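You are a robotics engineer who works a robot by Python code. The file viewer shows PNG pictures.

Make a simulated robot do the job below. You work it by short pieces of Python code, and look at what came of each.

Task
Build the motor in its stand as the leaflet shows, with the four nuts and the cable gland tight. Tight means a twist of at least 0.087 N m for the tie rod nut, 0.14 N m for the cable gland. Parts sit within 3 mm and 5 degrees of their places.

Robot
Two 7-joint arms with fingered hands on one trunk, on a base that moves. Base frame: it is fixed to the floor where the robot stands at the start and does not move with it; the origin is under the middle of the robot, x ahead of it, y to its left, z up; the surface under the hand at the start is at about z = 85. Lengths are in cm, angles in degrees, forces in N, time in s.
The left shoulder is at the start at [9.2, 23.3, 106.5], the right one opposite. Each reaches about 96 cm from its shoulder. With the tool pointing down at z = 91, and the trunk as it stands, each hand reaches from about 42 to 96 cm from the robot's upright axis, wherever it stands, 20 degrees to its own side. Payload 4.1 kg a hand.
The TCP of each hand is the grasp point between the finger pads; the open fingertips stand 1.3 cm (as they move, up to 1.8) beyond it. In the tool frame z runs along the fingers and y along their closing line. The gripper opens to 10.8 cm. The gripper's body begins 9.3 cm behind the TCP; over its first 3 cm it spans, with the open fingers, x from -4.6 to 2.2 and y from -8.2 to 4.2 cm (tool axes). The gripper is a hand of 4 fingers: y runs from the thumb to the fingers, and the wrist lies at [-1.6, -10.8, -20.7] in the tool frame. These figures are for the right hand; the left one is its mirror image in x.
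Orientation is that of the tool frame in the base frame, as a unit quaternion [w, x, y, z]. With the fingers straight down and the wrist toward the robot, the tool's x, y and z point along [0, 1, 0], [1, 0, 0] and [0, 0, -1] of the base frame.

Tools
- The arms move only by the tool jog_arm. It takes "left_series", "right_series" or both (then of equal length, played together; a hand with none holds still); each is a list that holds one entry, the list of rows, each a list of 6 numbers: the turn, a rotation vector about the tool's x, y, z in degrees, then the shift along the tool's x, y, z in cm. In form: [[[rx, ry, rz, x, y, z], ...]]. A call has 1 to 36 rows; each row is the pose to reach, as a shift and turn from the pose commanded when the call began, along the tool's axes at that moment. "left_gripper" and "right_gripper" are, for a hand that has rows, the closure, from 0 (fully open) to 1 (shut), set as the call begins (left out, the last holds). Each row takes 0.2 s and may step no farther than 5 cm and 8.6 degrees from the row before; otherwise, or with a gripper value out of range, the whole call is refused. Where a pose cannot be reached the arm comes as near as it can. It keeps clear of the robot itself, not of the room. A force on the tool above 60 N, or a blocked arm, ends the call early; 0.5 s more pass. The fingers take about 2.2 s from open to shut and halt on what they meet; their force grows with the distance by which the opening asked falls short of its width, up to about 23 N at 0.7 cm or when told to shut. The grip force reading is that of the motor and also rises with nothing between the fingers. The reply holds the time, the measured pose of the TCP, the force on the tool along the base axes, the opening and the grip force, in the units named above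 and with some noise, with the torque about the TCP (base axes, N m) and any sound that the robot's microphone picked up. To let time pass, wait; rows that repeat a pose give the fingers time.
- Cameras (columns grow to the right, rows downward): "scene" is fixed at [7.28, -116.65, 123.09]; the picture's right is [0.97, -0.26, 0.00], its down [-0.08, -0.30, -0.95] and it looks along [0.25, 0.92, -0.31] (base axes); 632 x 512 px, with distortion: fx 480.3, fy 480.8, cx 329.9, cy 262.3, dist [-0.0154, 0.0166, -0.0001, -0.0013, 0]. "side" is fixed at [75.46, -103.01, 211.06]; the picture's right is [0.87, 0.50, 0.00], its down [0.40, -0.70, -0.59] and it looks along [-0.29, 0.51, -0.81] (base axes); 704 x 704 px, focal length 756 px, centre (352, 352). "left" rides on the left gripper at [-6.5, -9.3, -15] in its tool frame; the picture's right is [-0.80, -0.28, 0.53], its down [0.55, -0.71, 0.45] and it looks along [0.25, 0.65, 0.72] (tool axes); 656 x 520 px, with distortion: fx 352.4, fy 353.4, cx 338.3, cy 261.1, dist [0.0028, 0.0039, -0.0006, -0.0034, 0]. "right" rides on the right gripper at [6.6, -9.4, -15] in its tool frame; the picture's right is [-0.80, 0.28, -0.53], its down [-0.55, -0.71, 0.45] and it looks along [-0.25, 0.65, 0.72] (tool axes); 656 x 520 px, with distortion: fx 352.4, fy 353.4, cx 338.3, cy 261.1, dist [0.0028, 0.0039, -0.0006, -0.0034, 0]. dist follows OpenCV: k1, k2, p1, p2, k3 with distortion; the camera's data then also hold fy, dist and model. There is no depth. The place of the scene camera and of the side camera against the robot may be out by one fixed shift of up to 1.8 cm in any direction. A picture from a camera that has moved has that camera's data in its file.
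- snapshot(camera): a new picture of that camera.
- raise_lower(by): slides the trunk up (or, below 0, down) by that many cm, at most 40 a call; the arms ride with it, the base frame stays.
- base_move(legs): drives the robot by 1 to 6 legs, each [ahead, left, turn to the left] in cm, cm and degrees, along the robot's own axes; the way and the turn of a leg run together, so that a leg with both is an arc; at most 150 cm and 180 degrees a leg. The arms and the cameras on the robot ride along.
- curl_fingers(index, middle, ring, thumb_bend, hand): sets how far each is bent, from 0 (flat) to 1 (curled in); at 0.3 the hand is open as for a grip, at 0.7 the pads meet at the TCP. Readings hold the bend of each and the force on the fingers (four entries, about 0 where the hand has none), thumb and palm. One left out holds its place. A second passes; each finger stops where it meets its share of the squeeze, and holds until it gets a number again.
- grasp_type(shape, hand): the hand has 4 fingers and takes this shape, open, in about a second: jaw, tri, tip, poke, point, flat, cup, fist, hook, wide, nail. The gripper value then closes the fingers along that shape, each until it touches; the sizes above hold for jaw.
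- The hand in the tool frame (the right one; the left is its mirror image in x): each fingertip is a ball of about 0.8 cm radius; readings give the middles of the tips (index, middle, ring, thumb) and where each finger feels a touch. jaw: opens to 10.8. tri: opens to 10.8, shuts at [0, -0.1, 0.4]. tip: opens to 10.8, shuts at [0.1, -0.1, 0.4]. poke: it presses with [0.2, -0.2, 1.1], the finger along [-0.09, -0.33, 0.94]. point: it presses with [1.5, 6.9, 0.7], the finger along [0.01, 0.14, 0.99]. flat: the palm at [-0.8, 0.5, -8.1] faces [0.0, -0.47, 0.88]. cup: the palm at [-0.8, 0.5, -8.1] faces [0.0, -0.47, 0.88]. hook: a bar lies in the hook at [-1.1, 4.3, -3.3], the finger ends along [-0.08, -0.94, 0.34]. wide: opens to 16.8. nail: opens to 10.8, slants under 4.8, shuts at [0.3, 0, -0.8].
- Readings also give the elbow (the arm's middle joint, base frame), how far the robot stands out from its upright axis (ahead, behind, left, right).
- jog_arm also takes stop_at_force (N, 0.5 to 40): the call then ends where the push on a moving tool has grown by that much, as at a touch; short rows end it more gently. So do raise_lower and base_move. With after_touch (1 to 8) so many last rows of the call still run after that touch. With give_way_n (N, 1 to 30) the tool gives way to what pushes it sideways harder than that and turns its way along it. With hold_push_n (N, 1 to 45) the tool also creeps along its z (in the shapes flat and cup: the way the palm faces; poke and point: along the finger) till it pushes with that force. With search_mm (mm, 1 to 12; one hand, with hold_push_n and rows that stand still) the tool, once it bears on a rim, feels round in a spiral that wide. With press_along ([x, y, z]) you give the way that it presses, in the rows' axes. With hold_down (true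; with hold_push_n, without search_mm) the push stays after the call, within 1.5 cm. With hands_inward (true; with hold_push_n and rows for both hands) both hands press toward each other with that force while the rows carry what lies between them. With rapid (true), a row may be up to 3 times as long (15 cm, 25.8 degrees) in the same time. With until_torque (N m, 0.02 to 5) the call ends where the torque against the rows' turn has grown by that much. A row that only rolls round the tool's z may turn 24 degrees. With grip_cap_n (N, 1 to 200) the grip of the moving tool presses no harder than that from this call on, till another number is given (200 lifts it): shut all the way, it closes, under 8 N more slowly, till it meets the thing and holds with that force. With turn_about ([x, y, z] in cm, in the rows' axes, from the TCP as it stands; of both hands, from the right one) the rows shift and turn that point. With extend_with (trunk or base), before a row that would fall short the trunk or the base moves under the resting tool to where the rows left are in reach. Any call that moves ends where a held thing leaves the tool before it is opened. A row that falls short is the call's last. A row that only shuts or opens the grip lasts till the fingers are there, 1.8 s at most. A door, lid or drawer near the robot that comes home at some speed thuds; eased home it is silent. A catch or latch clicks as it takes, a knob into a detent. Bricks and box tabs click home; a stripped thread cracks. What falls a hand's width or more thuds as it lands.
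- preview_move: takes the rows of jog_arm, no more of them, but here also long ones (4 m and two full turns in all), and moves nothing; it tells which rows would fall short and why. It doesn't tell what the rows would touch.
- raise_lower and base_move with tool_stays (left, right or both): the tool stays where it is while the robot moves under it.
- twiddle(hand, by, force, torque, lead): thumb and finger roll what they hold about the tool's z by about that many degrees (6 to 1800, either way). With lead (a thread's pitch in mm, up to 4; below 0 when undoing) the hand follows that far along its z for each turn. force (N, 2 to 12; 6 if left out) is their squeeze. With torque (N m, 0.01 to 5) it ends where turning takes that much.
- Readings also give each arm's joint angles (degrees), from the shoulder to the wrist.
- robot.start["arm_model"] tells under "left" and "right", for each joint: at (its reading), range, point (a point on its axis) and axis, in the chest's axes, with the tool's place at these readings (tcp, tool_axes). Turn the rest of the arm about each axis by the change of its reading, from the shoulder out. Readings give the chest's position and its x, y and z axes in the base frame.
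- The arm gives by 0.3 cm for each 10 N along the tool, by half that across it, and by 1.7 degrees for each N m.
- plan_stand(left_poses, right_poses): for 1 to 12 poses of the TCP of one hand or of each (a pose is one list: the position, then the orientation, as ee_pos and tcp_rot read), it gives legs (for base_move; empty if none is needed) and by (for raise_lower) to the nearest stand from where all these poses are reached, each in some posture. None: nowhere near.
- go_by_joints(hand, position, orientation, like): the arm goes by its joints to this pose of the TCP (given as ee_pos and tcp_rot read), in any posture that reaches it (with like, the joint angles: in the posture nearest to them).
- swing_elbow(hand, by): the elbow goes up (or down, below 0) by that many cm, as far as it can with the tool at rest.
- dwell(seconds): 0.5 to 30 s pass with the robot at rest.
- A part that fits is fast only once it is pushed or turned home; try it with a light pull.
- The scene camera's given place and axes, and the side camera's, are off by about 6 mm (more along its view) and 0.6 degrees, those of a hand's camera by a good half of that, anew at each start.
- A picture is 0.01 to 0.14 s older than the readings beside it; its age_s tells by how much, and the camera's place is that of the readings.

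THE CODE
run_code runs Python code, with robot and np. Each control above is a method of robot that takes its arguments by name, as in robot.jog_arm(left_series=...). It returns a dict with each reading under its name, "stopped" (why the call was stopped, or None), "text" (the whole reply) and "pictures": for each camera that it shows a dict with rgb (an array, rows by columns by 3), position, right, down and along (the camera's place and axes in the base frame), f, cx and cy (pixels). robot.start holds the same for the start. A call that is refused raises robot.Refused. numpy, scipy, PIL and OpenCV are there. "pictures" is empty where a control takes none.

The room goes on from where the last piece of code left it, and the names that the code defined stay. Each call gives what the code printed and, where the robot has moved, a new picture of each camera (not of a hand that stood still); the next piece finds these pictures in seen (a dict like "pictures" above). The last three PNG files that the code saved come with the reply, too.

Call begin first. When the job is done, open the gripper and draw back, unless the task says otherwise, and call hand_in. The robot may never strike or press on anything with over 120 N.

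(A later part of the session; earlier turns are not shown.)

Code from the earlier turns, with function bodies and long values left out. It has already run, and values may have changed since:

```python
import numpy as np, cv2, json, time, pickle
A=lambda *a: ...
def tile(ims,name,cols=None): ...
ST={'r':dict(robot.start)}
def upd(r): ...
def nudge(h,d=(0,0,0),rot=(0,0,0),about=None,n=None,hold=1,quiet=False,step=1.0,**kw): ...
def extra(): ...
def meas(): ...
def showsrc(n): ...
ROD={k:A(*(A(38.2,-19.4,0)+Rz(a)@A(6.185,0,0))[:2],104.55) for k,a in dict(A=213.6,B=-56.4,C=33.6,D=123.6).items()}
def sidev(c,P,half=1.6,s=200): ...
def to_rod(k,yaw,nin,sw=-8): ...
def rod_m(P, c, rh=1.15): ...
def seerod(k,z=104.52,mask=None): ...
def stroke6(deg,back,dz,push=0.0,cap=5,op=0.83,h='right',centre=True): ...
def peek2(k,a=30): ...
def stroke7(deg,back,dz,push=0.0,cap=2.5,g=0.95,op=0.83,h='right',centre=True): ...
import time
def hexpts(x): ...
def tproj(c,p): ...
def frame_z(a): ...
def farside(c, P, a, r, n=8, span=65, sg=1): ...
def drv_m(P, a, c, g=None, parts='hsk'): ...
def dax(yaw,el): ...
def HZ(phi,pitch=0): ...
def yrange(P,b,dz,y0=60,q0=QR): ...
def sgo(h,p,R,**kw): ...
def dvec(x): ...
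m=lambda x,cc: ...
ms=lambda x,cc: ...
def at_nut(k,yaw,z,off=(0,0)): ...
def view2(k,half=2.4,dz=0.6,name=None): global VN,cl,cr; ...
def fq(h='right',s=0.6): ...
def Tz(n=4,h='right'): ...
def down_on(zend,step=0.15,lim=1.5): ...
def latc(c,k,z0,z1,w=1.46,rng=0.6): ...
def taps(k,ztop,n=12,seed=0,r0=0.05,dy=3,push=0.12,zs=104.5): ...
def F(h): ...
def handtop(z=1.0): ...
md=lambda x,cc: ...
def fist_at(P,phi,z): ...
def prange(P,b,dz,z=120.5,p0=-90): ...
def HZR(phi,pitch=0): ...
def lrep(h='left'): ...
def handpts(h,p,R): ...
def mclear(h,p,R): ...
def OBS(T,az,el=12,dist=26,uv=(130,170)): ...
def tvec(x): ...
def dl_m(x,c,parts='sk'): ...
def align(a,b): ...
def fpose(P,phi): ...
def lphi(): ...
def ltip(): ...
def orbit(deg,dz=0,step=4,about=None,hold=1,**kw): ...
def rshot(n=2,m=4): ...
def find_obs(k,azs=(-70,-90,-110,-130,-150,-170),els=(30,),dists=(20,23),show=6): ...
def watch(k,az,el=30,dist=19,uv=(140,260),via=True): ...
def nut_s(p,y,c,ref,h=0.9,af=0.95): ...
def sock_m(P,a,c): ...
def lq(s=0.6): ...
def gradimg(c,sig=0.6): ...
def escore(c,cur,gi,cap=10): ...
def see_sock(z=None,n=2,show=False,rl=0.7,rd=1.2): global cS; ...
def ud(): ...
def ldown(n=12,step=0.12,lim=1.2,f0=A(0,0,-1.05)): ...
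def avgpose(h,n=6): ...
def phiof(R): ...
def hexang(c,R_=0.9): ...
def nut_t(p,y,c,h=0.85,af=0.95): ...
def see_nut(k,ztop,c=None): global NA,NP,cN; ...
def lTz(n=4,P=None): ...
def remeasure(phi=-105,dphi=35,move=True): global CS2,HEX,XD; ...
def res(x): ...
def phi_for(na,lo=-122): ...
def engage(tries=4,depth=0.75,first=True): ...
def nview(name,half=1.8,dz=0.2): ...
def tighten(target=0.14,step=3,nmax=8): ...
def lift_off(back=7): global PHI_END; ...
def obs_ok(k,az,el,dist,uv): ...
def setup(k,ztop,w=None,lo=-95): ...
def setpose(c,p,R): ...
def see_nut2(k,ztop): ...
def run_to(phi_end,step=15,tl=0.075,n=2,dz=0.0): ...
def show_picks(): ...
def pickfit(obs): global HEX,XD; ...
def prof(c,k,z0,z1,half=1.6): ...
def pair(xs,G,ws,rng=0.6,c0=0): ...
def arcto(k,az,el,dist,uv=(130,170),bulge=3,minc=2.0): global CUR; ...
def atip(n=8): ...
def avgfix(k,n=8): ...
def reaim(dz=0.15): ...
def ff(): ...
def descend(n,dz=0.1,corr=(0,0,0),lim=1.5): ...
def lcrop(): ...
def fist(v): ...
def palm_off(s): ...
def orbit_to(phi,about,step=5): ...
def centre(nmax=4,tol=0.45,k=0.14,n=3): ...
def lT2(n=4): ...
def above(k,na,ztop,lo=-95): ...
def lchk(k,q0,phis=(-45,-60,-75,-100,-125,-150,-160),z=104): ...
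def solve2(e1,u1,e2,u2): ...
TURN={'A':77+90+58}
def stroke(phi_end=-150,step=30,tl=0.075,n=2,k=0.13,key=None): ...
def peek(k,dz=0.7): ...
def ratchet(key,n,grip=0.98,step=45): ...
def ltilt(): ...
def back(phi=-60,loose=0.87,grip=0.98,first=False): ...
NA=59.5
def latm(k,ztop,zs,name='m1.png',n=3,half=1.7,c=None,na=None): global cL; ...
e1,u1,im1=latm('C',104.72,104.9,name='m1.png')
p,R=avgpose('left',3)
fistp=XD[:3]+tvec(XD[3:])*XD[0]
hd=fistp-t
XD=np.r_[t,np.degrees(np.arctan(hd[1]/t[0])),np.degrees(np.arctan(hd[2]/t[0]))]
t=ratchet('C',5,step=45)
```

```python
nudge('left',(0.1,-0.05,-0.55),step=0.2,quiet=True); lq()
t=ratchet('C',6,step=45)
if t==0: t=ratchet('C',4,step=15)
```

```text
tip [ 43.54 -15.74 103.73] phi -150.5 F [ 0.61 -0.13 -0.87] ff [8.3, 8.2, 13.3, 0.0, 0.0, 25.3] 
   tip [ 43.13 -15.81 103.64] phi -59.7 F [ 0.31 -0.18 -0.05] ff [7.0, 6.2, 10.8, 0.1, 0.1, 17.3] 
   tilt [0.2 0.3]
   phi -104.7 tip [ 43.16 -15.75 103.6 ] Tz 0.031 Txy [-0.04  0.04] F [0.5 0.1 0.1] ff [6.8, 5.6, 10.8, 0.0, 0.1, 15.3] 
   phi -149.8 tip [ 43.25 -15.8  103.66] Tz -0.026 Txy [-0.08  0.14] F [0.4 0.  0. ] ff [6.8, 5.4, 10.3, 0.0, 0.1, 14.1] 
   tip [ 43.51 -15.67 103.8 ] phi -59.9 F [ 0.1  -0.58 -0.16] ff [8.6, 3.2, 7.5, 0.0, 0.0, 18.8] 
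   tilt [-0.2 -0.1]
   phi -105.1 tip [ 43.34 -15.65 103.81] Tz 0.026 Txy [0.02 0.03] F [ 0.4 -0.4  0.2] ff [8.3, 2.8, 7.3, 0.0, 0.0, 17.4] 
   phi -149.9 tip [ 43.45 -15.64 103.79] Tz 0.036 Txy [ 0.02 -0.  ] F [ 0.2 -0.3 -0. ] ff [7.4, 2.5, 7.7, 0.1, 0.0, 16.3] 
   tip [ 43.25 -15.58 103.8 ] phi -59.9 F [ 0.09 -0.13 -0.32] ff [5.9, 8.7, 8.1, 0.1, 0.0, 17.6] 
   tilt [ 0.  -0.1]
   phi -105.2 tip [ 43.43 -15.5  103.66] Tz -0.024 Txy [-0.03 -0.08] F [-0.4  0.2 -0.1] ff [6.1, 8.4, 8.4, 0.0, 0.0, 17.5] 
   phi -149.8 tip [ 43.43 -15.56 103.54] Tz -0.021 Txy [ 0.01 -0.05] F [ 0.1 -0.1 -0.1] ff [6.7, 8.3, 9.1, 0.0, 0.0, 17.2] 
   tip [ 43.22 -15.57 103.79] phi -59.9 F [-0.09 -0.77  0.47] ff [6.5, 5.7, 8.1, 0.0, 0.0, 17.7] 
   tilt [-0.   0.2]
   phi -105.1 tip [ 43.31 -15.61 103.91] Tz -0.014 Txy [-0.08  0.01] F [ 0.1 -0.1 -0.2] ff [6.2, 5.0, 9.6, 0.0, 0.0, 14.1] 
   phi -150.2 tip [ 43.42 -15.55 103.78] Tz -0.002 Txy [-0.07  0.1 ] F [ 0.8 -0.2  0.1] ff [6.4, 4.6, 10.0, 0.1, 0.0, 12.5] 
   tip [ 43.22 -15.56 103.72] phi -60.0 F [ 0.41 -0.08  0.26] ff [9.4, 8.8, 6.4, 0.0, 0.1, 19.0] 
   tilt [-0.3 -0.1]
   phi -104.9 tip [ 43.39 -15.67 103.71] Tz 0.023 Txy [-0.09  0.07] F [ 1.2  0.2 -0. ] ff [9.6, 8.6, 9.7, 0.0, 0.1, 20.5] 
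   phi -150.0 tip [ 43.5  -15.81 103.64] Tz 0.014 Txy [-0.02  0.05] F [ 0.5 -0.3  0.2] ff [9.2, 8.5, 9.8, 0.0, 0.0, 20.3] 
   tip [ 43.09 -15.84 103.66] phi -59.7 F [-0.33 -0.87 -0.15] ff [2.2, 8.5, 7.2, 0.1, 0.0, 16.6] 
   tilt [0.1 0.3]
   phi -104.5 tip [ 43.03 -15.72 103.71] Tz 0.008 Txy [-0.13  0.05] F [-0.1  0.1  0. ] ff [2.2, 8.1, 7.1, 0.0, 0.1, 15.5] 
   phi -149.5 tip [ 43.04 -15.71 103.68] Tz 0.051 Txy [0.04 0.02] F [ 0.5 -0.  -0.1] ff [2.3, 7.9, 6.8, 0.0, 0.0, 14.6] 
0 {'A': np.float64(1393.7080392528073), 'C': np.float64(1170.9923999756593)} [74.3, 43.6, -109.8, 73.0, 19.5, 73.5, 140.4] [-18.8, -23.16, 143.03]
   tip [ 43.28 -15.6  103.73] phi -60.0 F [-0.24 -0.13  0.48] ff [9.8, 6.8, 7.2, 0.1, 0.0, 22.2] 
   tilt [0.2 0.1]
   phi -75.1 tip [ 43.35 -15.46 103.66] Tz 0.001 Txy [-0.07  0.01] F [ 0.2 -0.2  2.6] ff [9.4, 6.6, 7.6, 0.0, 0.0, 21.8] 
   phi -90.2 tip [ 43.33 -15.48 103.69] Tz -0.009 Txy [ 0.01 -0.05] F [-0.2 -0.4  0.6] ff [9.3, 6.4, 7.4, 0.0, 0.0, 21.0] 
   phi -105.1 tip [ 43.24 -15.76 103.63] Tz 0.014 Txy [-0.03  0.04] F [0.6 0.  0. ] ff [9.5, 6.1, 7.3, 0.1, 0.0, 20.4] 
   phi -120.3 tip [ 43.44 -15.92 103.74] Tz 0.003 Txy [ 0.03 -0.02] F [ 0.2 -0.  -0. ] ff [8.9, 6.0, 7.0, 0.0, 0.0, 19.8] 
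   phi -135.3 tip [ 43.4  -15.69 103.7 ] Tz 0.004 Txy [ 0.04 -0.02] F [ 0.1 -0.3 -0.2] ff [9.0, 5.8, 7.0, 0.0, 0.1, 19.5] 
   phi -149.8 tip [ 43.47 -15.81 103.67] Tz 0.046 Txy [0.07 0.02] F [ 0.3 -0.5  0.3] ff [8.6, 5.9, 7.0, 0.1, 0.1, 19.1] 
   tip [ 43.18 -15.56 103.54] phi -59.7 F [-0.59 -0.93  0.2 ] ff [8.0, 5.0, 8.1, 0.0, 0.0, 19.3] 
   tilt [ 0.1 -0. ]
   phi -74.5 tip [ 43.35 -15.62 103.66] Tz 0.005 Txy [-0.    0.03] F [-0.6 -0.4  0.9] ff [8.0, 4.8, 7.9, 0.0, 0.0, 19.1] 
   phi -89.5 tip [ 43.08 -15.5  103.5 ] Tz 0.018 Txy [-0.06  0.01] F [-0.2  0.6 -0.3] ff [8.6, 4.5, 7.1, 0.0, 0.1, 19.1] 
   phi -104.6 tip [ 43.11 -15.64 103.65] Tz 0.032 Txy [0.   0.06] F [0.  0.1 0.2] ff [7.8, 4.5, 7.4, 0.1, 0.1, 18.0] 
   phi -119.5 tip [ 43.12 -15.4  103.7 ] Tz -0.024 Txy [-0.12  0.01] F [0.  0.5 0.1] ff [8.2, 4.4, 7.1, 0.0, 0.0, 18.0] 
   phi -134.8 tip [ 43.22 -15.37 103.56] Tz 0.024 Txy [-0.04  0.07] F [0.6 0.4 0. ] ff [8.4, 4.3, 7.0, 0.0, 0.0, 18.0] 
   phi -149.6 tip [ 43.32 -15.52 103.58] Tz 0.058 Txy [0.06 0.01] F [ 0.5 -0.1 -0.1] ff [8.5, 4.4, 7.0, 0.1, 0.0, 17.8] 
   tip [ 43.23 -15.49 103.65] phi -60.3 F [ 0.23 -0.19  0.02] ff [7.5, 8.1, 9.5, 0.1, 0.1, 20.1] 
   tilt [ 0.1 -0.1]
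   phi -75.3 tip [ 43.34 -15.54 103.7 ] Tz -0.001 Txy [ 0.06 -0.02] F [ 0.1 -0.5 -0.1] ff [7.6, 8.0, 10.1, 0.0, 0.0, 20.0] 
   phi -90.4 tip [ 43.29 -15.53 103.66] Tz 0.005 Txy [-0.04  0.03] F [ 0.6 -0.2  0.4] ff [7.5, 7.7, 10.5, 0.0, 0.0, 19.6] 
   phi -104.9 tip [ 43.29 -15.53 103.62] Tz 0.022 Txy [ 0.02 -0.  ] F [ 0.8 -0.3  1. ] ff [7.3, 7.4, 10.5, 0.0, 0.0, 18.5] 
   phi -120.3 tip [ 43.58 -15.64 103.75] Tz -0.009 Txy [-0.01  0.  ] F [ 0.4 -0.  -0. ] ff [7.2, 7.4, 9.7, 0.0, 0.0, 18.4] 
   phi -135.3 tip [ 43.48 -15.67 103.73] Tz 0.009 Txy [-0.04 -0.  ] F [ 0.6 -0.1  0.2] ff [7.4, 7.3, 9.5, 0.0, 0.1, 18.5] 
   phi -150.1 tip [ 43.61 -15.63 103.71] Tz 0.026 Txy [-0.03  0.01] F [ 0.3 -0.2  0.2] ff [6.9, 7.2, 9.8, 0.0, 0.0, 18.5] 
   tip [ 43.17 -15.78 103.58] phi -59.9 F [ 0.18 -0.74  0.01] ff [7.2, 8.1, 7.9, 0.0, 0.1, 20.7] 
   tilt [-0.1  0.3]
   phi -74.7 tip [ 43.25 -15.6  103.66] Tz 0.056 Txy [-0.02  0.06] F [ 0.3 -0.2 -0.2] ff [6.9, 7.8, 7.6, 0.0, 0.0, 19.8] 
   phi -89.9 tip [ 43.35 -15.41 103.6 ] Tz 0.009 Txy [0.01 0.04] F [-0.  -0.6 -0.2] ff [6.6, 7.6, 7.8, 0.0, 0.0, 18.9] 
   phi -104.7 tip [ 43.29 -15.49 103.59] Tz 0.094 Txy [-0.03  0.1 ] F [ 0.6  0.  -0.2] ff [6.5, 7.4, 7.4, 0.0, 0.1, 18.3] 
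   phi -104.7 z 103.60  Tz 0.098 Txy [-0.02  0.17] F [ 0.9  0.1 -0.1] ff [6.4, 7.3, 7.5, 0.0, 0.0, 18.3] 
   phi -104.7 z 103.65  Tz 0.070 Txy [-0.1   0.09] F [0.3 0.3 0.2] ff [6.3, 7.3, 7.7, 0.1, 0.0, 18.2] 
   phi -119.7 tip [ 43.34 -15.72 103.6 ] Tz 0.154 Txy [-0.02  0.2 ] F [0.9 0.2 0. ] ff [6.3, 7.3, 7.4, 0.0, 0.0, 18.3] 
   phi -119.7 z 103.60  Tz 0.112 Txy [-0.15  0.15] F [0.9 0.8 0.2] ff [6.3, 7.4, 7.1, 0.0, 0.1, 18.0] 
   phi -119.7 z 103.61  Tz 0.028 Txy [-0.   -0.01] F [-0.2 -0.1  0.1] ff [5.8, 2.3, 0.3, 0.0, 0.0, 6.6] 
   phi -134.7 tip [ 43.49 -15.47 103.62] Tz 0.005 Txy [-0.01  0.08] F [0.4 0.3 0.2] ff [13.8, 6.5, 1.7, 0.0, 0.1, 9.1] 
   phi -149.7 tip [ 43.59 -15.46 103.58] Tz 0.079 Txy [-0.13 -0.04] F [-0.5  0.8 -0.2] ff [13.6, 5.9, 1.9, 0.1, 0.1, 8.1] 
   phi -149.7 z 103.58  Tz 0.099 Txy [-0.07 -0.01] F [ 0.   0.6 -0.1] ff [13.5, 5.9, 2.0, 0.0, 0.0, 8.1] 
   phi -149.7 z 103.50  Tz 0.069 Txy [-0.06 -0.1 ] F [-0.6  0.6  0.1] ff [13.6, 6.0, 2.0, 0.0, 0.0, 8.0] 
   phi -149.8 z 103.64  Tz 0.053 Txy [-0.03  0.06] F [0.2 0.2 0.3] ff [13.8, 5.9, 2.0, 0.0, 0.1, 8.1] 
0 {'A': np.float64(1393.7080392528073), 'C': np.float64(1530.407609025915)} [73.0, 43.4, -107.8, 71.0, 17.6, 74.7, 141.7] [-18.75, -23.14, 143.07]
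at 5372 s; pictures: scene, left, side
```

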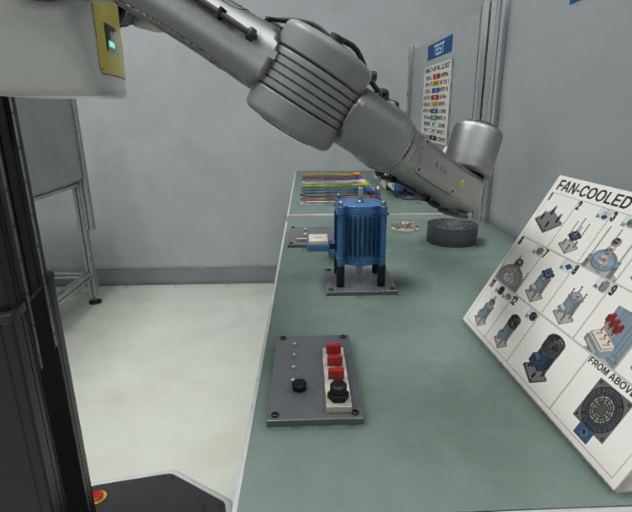

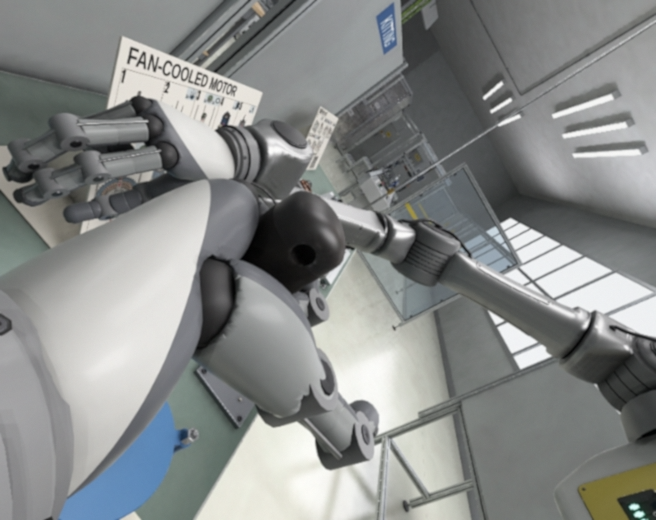

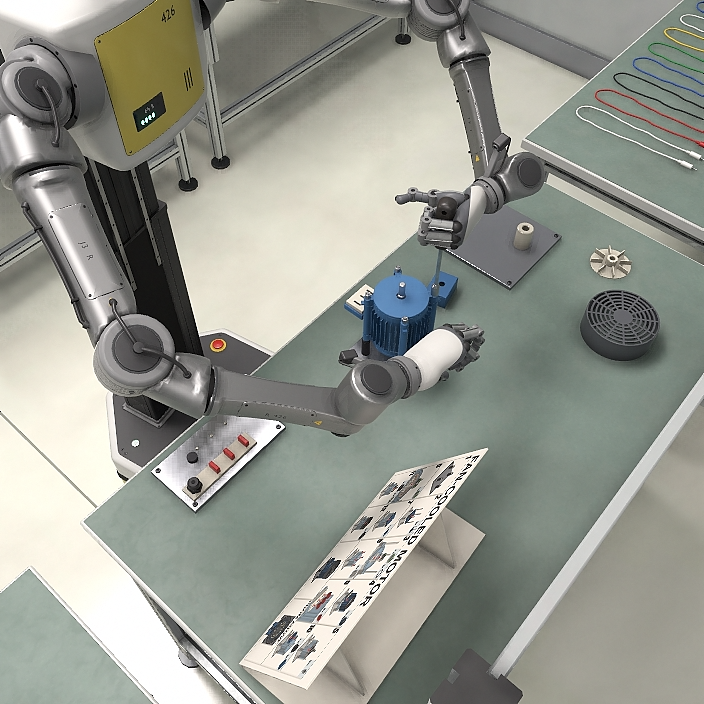

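```python
def final(target=0.15,nmax=14,s0=4):
    hist=[]
    for i in range(nmax):
        s=s0 if (not hist or hist[-1]<0.05) else 2.5
        orbit(s,step=1.5); T,f=lT2(4); hist.append(T[2])
        if T[2]>target-0.02:
            T2,f=lT2(5); hist[-1]=(4*T[2]+5*T2[2])/9
            if hist[-1]>target: break
        if np.hypot(*f[:2])>1.5: nudge('left',(np.clip(.12*f[0],-.25,.25),np.clip(.12*f[1],-.25,.25),0),n=2,quiet=True)
        if ff()[5]<10: fist(1.0)
        if extra() or lphi()<-155: break
    return hist
back(phi=-75,grip=0.98); fist(1.0); nudge('left',(0,0,0.35),n=3,quiet=True); centre(3)
h=final(0.15); print(np.round(h,3))
tile([lcrop(),sidev(rshot(3),ROD['C']+A(0,0,-0.2),1.7,160)],'m2.png'); time.sleep(0.3)
```

```text
tip [ 43.29 -15.72 103.7 ] phi -74.6 F [ 0.04 -0.29  0.28] ff [5.4, 7.2, 6.9, 0.1, 0.0, 17.7] 
   tilt [0.1 0.4]
   phi -74.4 z 103.79  Tz 0.149 Txy [-0.01  0.09] F [  0.6   0.6 -11.3] ff [8.4, 9.4, 11.2, 0.0, 0.2, 25.4] 
   phi -74.4 z 103.65  Tz 0.145 Txy [0.04 0.08] F [  0.4  -0.1 -11.8] ff [8.0, 9.3, 11.5, 0.0, 0.0, 24.9] 
   phi -78.3 tip [ 43.27 -16.05 103.77] Tz 0.247 Txy [0.06 0.11] F [  0.7  -0.  -11.9] ff [8.3, 9.8, 11.3, 0.0, 0.0, 25.8] 
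   phi -78.2 tip [ 43.25 -16.02 103.79] Tz 0.257 Txy [0.13 0.13] F [  0.8  -0.3 -11.9] ff [8.3, 9.8, 11.3, 0.0, 0.0, 25.7] 
[0.25]
at 5394 s; pictures: scene, left, side, m2.png
```

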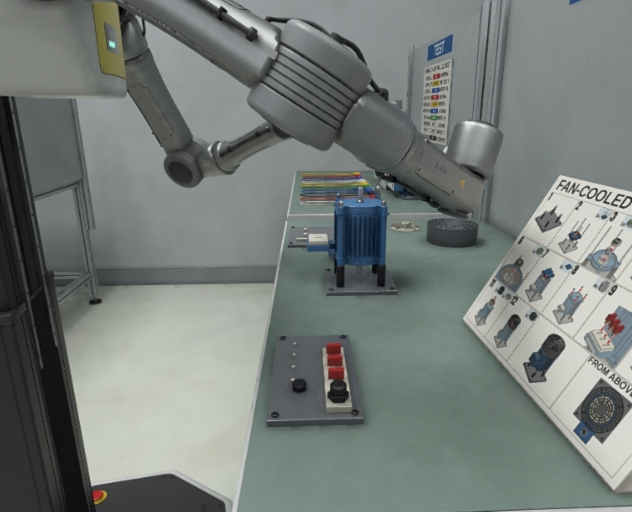

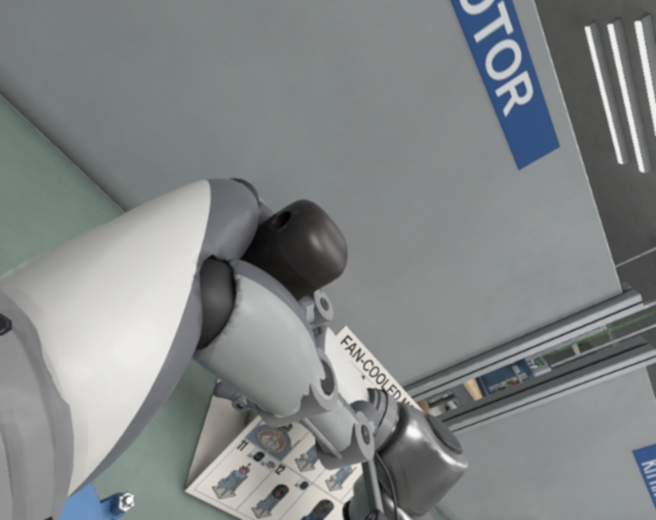

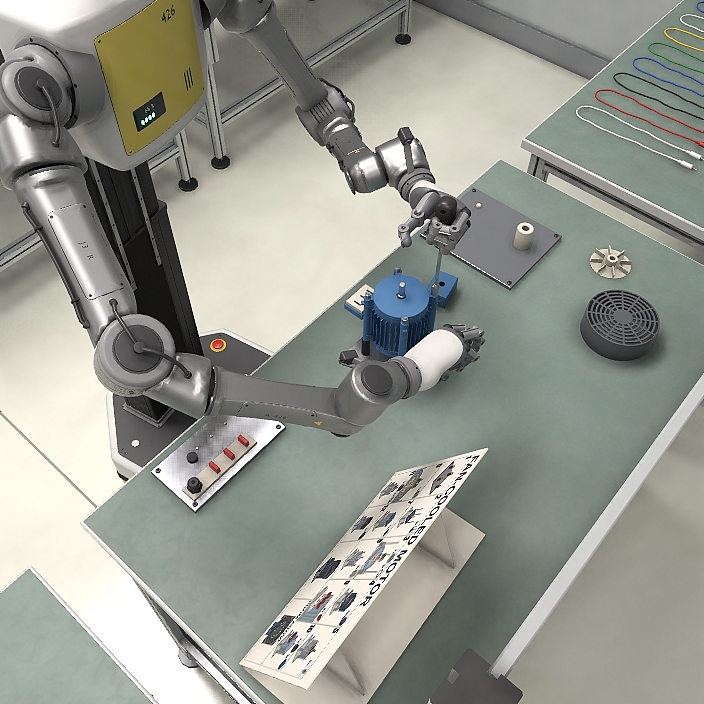

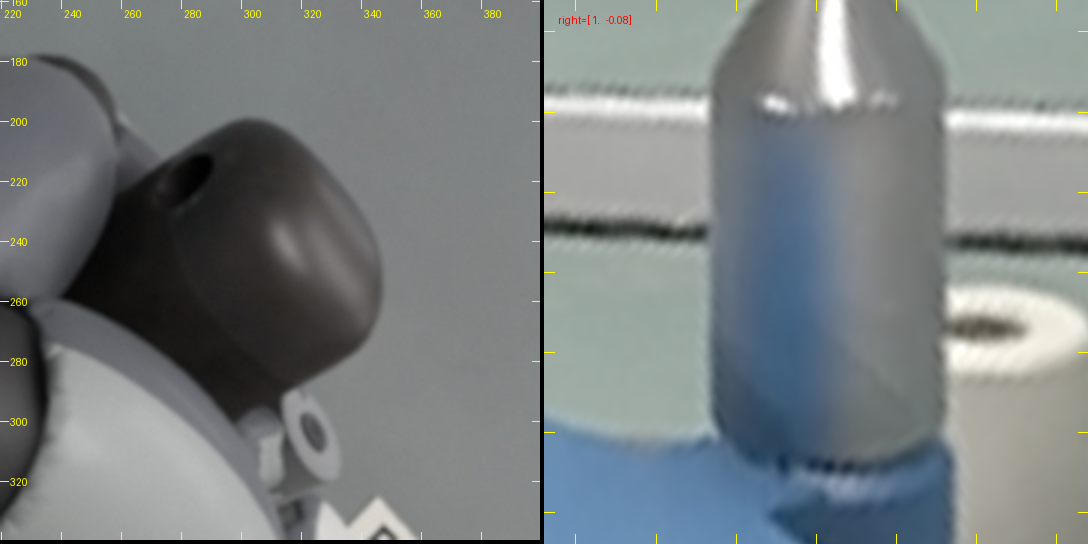

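```python
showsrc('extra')
nudge('left',(0,0,-0.33),n=3,quiet=True); lT2(3)
for i in range(6):
    orbit(-2.5,step=1.25); T,f=lT2(3)
    if T[2]<0.03: break
print(ST['r']['text'][-300:])
```

```text
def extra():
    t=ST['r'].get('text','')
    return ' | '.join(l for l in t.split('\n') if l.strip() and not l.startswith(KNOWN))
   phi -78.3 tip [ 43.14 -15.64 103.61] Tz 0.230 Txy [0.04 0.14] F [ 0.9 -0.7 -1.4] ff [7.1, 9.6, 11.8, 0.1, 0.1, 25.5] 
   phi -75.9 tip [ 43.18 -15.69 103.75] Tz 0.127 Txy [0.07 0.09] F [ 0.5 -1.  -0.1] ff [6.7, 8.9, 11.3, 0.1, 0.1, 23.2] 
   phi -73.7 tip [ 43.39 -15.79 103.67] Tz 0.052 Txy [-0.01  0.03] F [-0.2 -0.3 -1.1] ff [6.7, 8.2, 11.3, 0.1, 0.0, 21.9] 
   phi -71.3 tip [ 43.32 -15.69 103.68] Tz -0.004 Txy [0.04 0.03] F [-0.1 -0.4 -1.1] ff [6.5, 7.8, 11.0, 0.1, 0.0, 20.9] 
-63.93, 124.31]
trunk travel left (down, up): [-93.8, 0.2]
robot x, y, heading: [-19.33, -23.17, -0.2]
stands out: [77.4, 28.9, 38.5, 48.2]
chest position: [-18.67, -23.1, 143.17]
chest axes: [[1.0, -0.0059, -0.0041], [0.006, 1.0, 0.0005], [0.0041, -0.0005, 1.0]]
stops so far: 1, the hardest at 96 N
at 5404 s; pictures: scene, left, side
```

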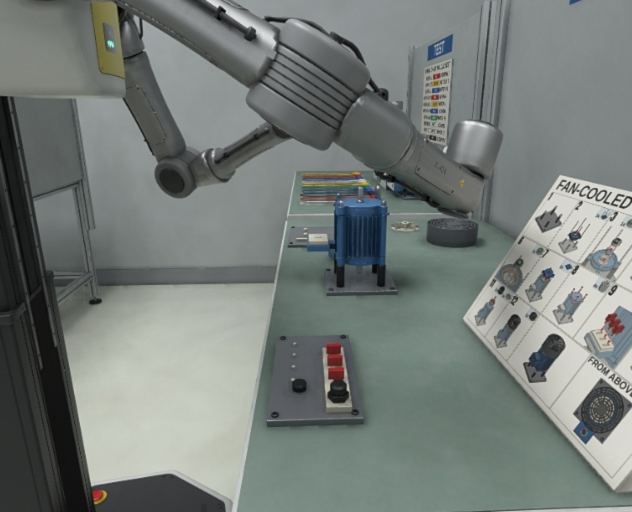

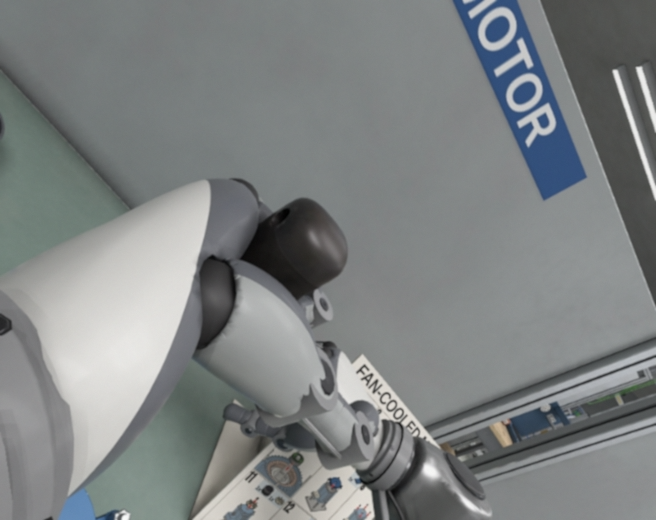

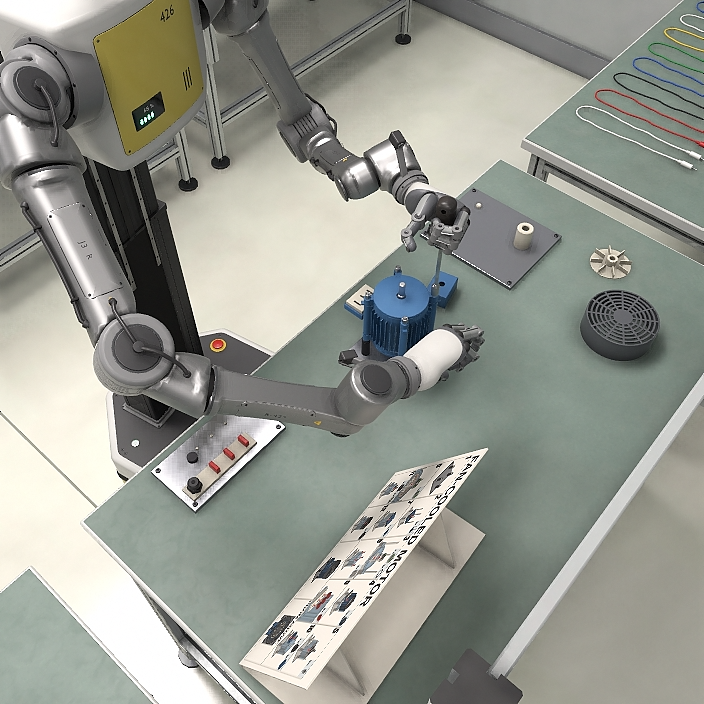

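```python
ok=lift_off(back=2); fist(1.0); nudge('left',(0,0,3),step=1,quiet=True); lq()
c=rshot(4); tile([sidev(c,ROD[k]+A(0,0,-0.5),1.3,200) for k in 'CB'],'m2.png'); time.sleep(0.3); see_nut('B',104.3,c)
if ok: remeasure()
```

```text
phi -69.2 z 103.76  Tz -0.021 Txy [0.02 0.03] F [-0.1 -0.6 -0.9] ff [6.2, 7.5, 11.3, 0.0, 0.0, 20.6] 
   tip [ 43.1  -15.76 104.16] phi -69.2 F [-0.58 -0.85 -0.99] ff [6.2, 7.4, 11.3, 0.0, 0.1, 20.6] 
   tip [ 43.06 -15.65 104.36] phi -69.2 F [-0.6  -0.68 -1.55] ff [6.2, 7.4, 11.4, 0.0, 0.1, 20.5] 
   tip [ 43.24 -15.62 104.7 ] phi -69.2 F [-0.23  0.28 -1.2 ] ff [6.6, 7.3, 11.1, 0.0, 0.0, 20.2] 
   tip [ 43.16 -15.7  104.94] phi -69.2 F [ 0.    0.43 -1.22] ff [6.6, 7.3, 11.0, 0.0, 0.0, 20.3] 
   tip [ 43.25 -15.61 108.91] phi -69.2 F [ 0.03 -0.01 -1.04] ff [8.3, 6.9, 15.7, 0.0, 0.0, 23.7] 
nut [ 41.61 -24.66 104.3 ] flats 43.6 score 0.56
XD [18.52  1.84 -7.55 -4.77  1.4 ] [18.4   1.78 -7.56 -4.55  0.95] used 117/135 med 0.74px in 0.44 at fist [ 0.06  0.33 -7.25]
[(np.float64(14.9), array([ 0.2 ,  0.01, 29.98,  0.57]), np.float64(0.65)), (np.float64(11.2), array([0.06, 0.12, 1.28, 0.57]), np.float64(0.62)), (np.float64(9.1), array([ 0.17,  0.32, 49.34,  0.56]), np.float64(0.61))]
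HEX 11.7
at 5441 s; pictures: scene, right, left, side, m2.png, m8.png
```

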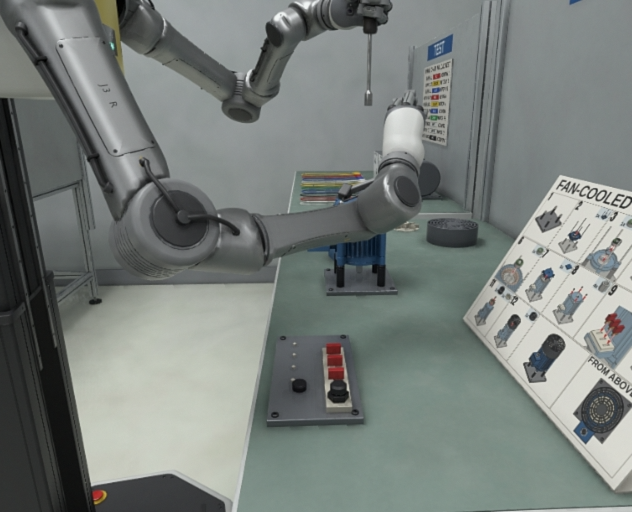

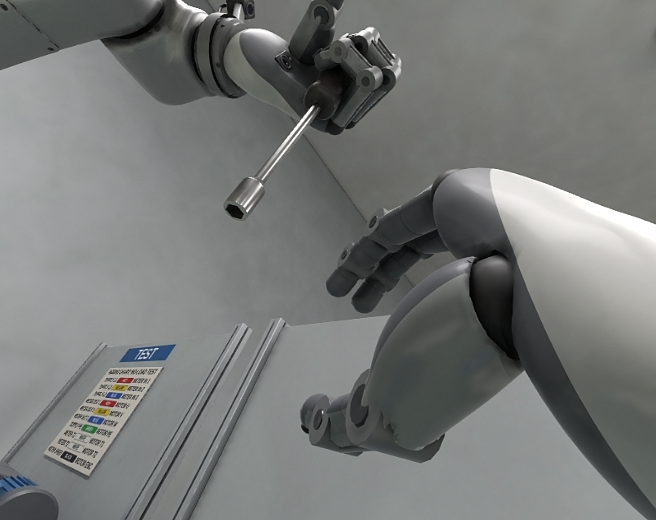

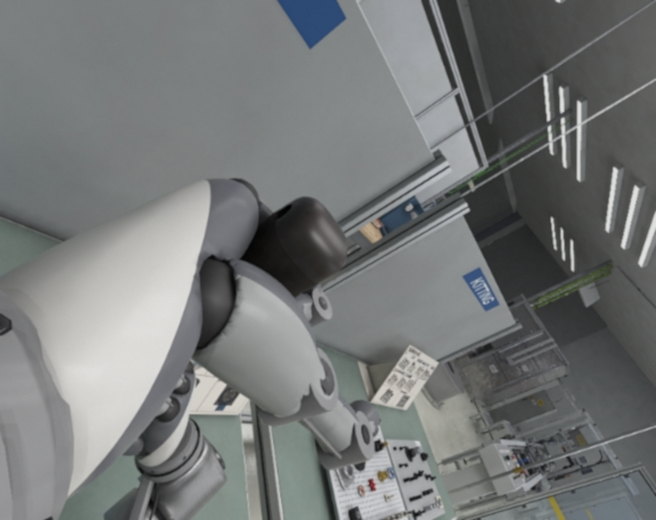

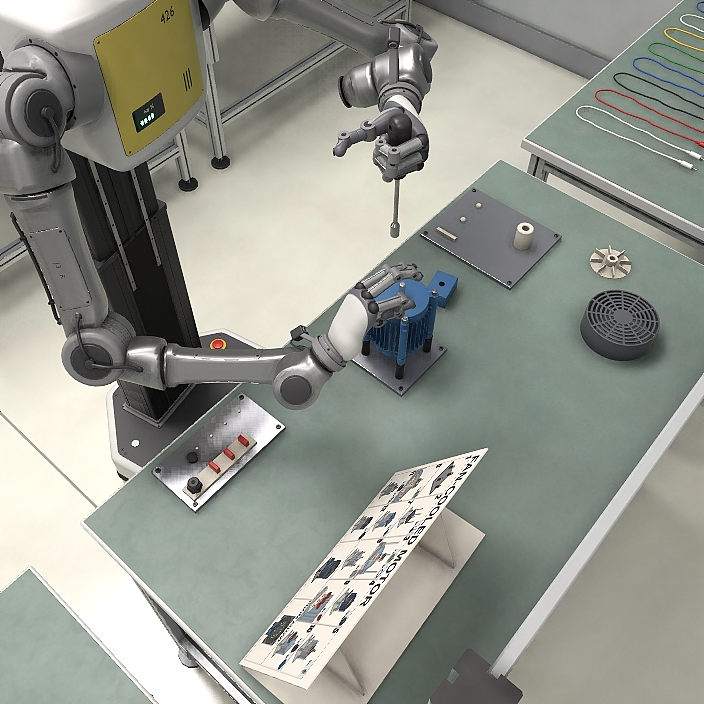

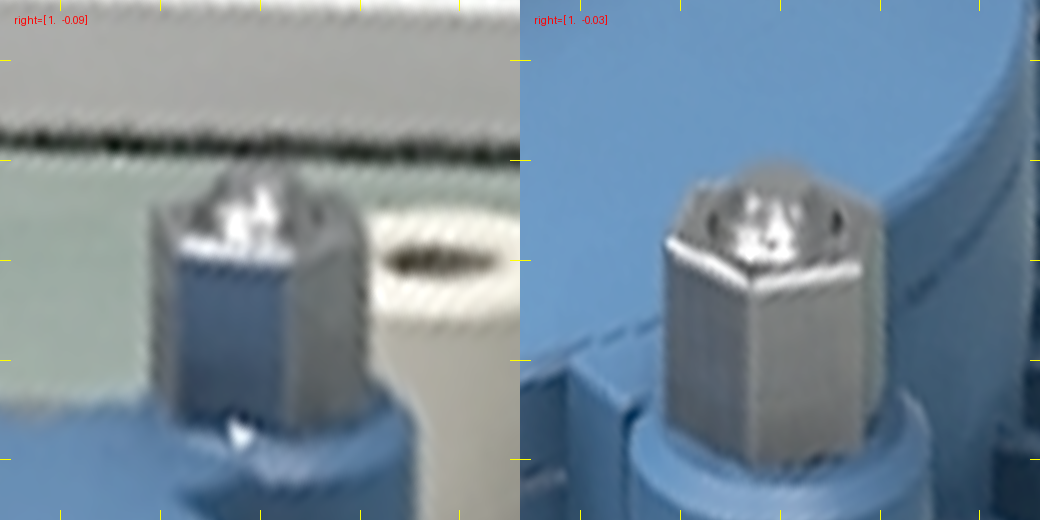

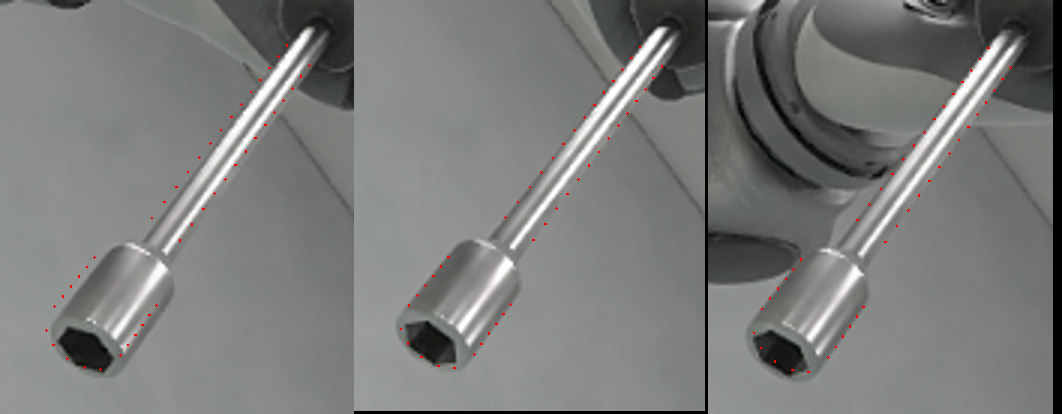

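```python
def hexnow():
    c=rshot(3); c['lp'],c['lR']=avgpose('left',2); h=hexang(c); print(h); return h[0]
hexnow(); fist(1.0); upd(robot.dwell(seconds=4)); hexnow(); print(ff())
for w in [(-110,18,23,(130,170)),(-105,18,22,(130,170)),(-178,18,27,(130,170)),(-178,18,24,(130,190))]:
    obs_ok('B',*w)
lchk('B',ST['r']['left_joint angles'],phis=(-60,-100,-150))
```

```text
(np.float64(10.9), array([-0.01,  0.24, 26.02,  0.56]), np.float64(0.63))
(np.float64(7.2), array([ 0.19, -0.62, 22.3 ,  0.57]), np.float64(0.64))
[ 9.4 11.2 17.7  0.1  0.1 29.4]
B -110 18 23 (130, 170) [ 49.1 -37.  104.7] (9.8, 101.9, 115.5) near axis 11.3 high 12.7 [ 36.  49. -61.  84. -15.  11.  71.] 0 18.2
B -105 18 22 (130, 170) [ 50.4 -35.4 104.4] (9.2, 101.6, 115.2) near axis 10.8 high 12.0 [ 39.  46. -64.  77. -16.  18.  72.] 0 16.0
B -178 18 27 (130, 170) [ 29.1 -36.2 105.9] (8.8, 103.1, 116.8) near axis 13.5 high 14.1 [-26. -20. -28. 117. -65. -37.  40.] 0 44.1
B -178 18 24 (130, 190) [ 32.5 -35.9 105.7] (7.6, 102.8, 115.9) near axis 11.2 high 13.1 [-21. -20. -24. 113. -66. -34.  42.] 0 41.2
   -60 [ 14.  -3. -34. 104. -29. -33. 124.] 0 marg 20
   -100 [ 35.  34. -56. 108.  22.  -8. 121.] 0 marg 36
   -150 [  76.   36. -109.   75.   23.   66.  140.] 0 marg 32
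at 5449 s; pictures: scene, side
```

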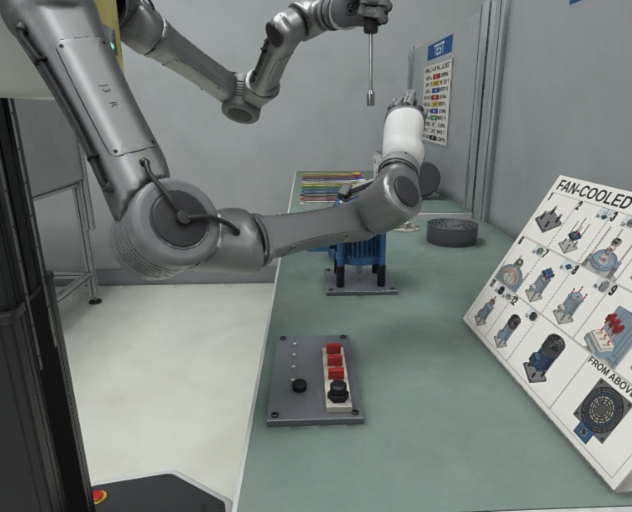

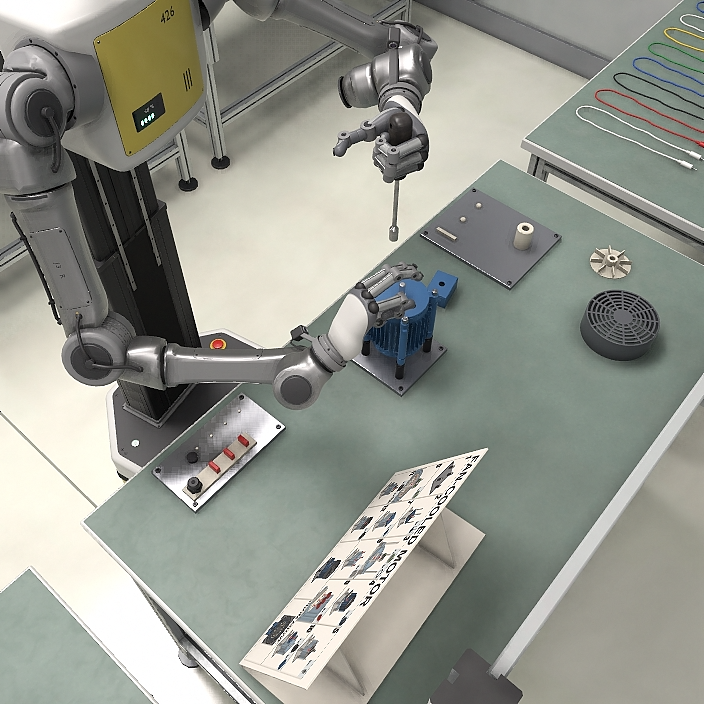

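```python
fist(1.0); upd(robot.dwell(seconds=3)); hexnow(); print(ff())
remeasure(move=False); hexnow(); print(ff())
```

```text
(np.float64(8.5), array([ 0.32, -0.21, 23.59,  0.57]), np.float64(0.63))
[ 9.4 11.8 16.1  0.   0.  26.9]
XD [18.56  2.16 -7.4  -5.71  0.91] [18.43  2.16 -7.43 -5.66  1.13] used 117/135 med 0.61px in 0.49 at fist [ 0.09  0.34 -7.06]
[(np.float64(9.4), array([-0.05, -0.06, 24.44,  0.57]), np.float64(0.63)), (np.float64(6.8), array([ 0.12,  0.18, 56.61,  0.58]), np.float64(0.61)), (np.float64(5.7), array([ 0.16,  0.29, 45.87,  0.57]), np.float64(0.61))]
HEX 7.3
(np.float64(5.5), array([ 0.  ,  0.26, 20.29,  0.57]), np.float64(0.62))
[ 8.3  9.9 15.1  0.   0.1 21.7]
at 5472 s; pictures: scene, side, m8.png
```

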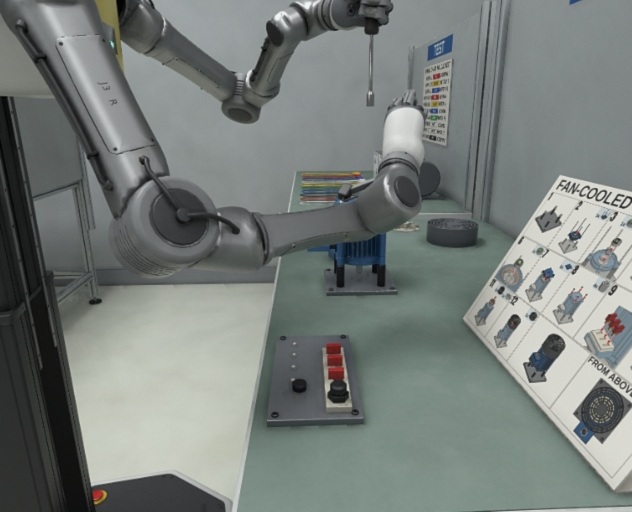

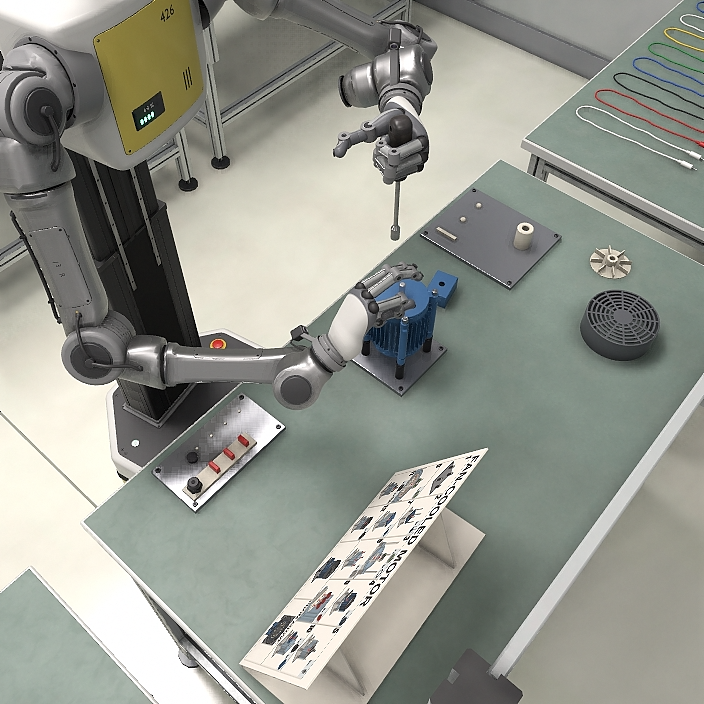

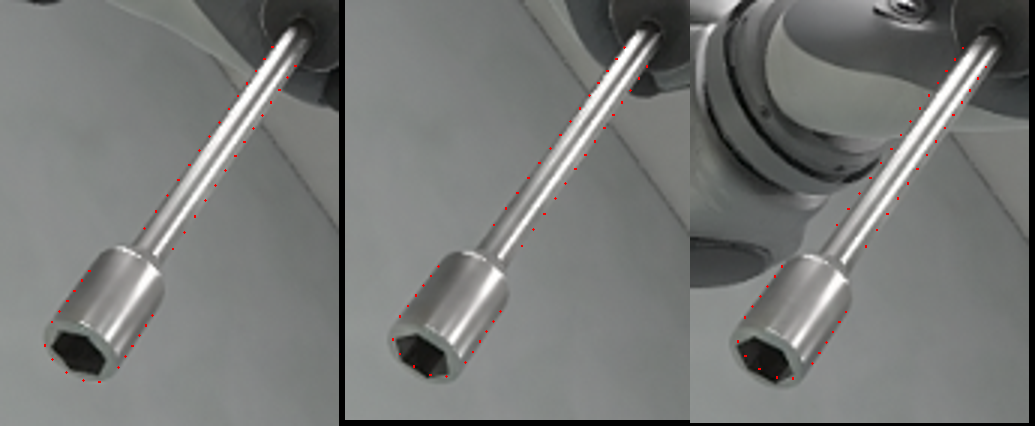

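```python
for i in range(4):
    upd(robot.dwell(seconds=15)); hexnow(); print(ff(),ST['r']['left_bend'])
    if ff()[5]<15: fist(1.0)
```

```text
(np.float64(5.7), array([ 0.04,  0.25, 20.53,  0.56]), np.float64(0.62))
[ 8.4 10.  15.   0.1  0.  21.7] [0.97, 0.99, 0.99, 0.11]
(np.float64(5.5), array([ 0.04,  0.25, 20.29,  0.57]), np.float64(0.62))
[ 8.3 10.  15.2  0.1  0.  21.7] [0.97, 0.99, 0.99, 0.11]
(np.float64(5.4), array([ 0.04,  0.25, 20.19,  0.56]), np.float64(0.61))
[ 8.3  9.9 15.2  0.   0.1 21.7] [0.97, 0.99, 0.99, 0.11]
(np.float64(5.6), array([ 0.04,  0.26, 20.39,  0.57]), np.float64(0.61))
[ 8.2 10.  15.1  0.   0.  21.7] [0.97, 0.99, 0.99, 0.11]
at 5538 s; pictures: scene, side
```

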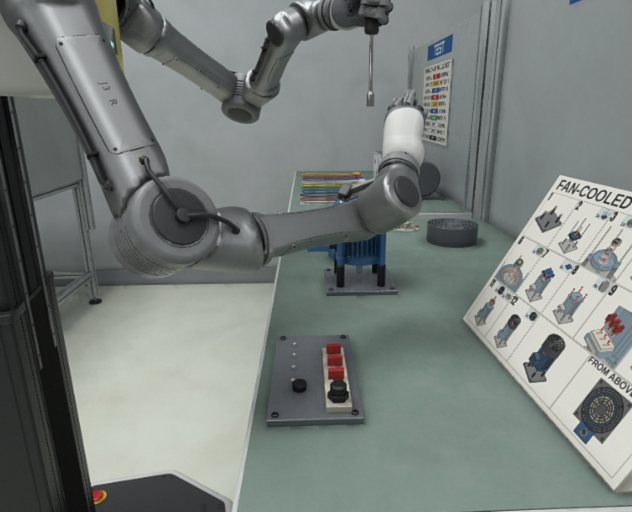

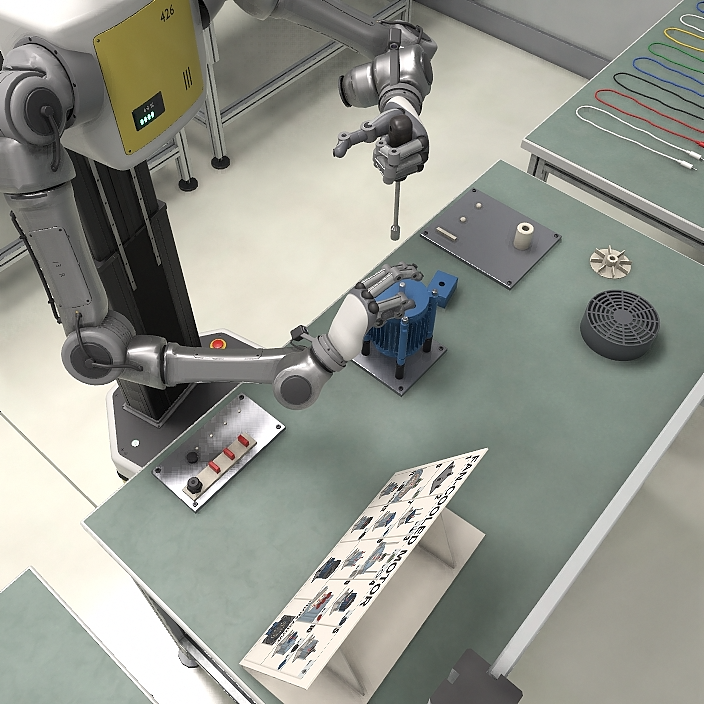

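```python
HEX=5.5
nudge('right',(0,-6,0),step=2,quiet=True)
w=(-110,18,23,(130,170)); watch('B',*w); CUR=['B',*w]
im=see_nut2('B',104.3)
e,u1,_=above('B',NA,104.3); print(ff())
```

```text
obs [ 49.1 -37.  104.7] (9.8, 101.9, 115.5)
  q [35.9, 49.6, -62.2, 85.5, -14.4, 9.8, 70.7] {'rotor': 71.1, 'rods': 22.8, 'leaf': 18.6, 'lid': 48.0, 'bench': 20.3}
nut [ 41.83 -24.41 104.3 ] flats 44.2 score 0.54
phi -81.27808044329032
[22.2, 16.2, -40.4, 112.5, 4.4, -30.1, 117.7] [5.3, 8.44, 109.62] [8.4, 9.8, 15.1, 0.1, 0.0, 21.3]
  nut 0.035 (flats 45.2)  sock -0.240 (w 1.46)  off -0.275 u [ 0.94 -0.35] tip [ 41.7  -24.36 105.76] phi -81.2
[ 8.4  9.7 15.1  0.   0.  21.3]
at 5553 s; pictures: scene, right, left, side, m1.png
```

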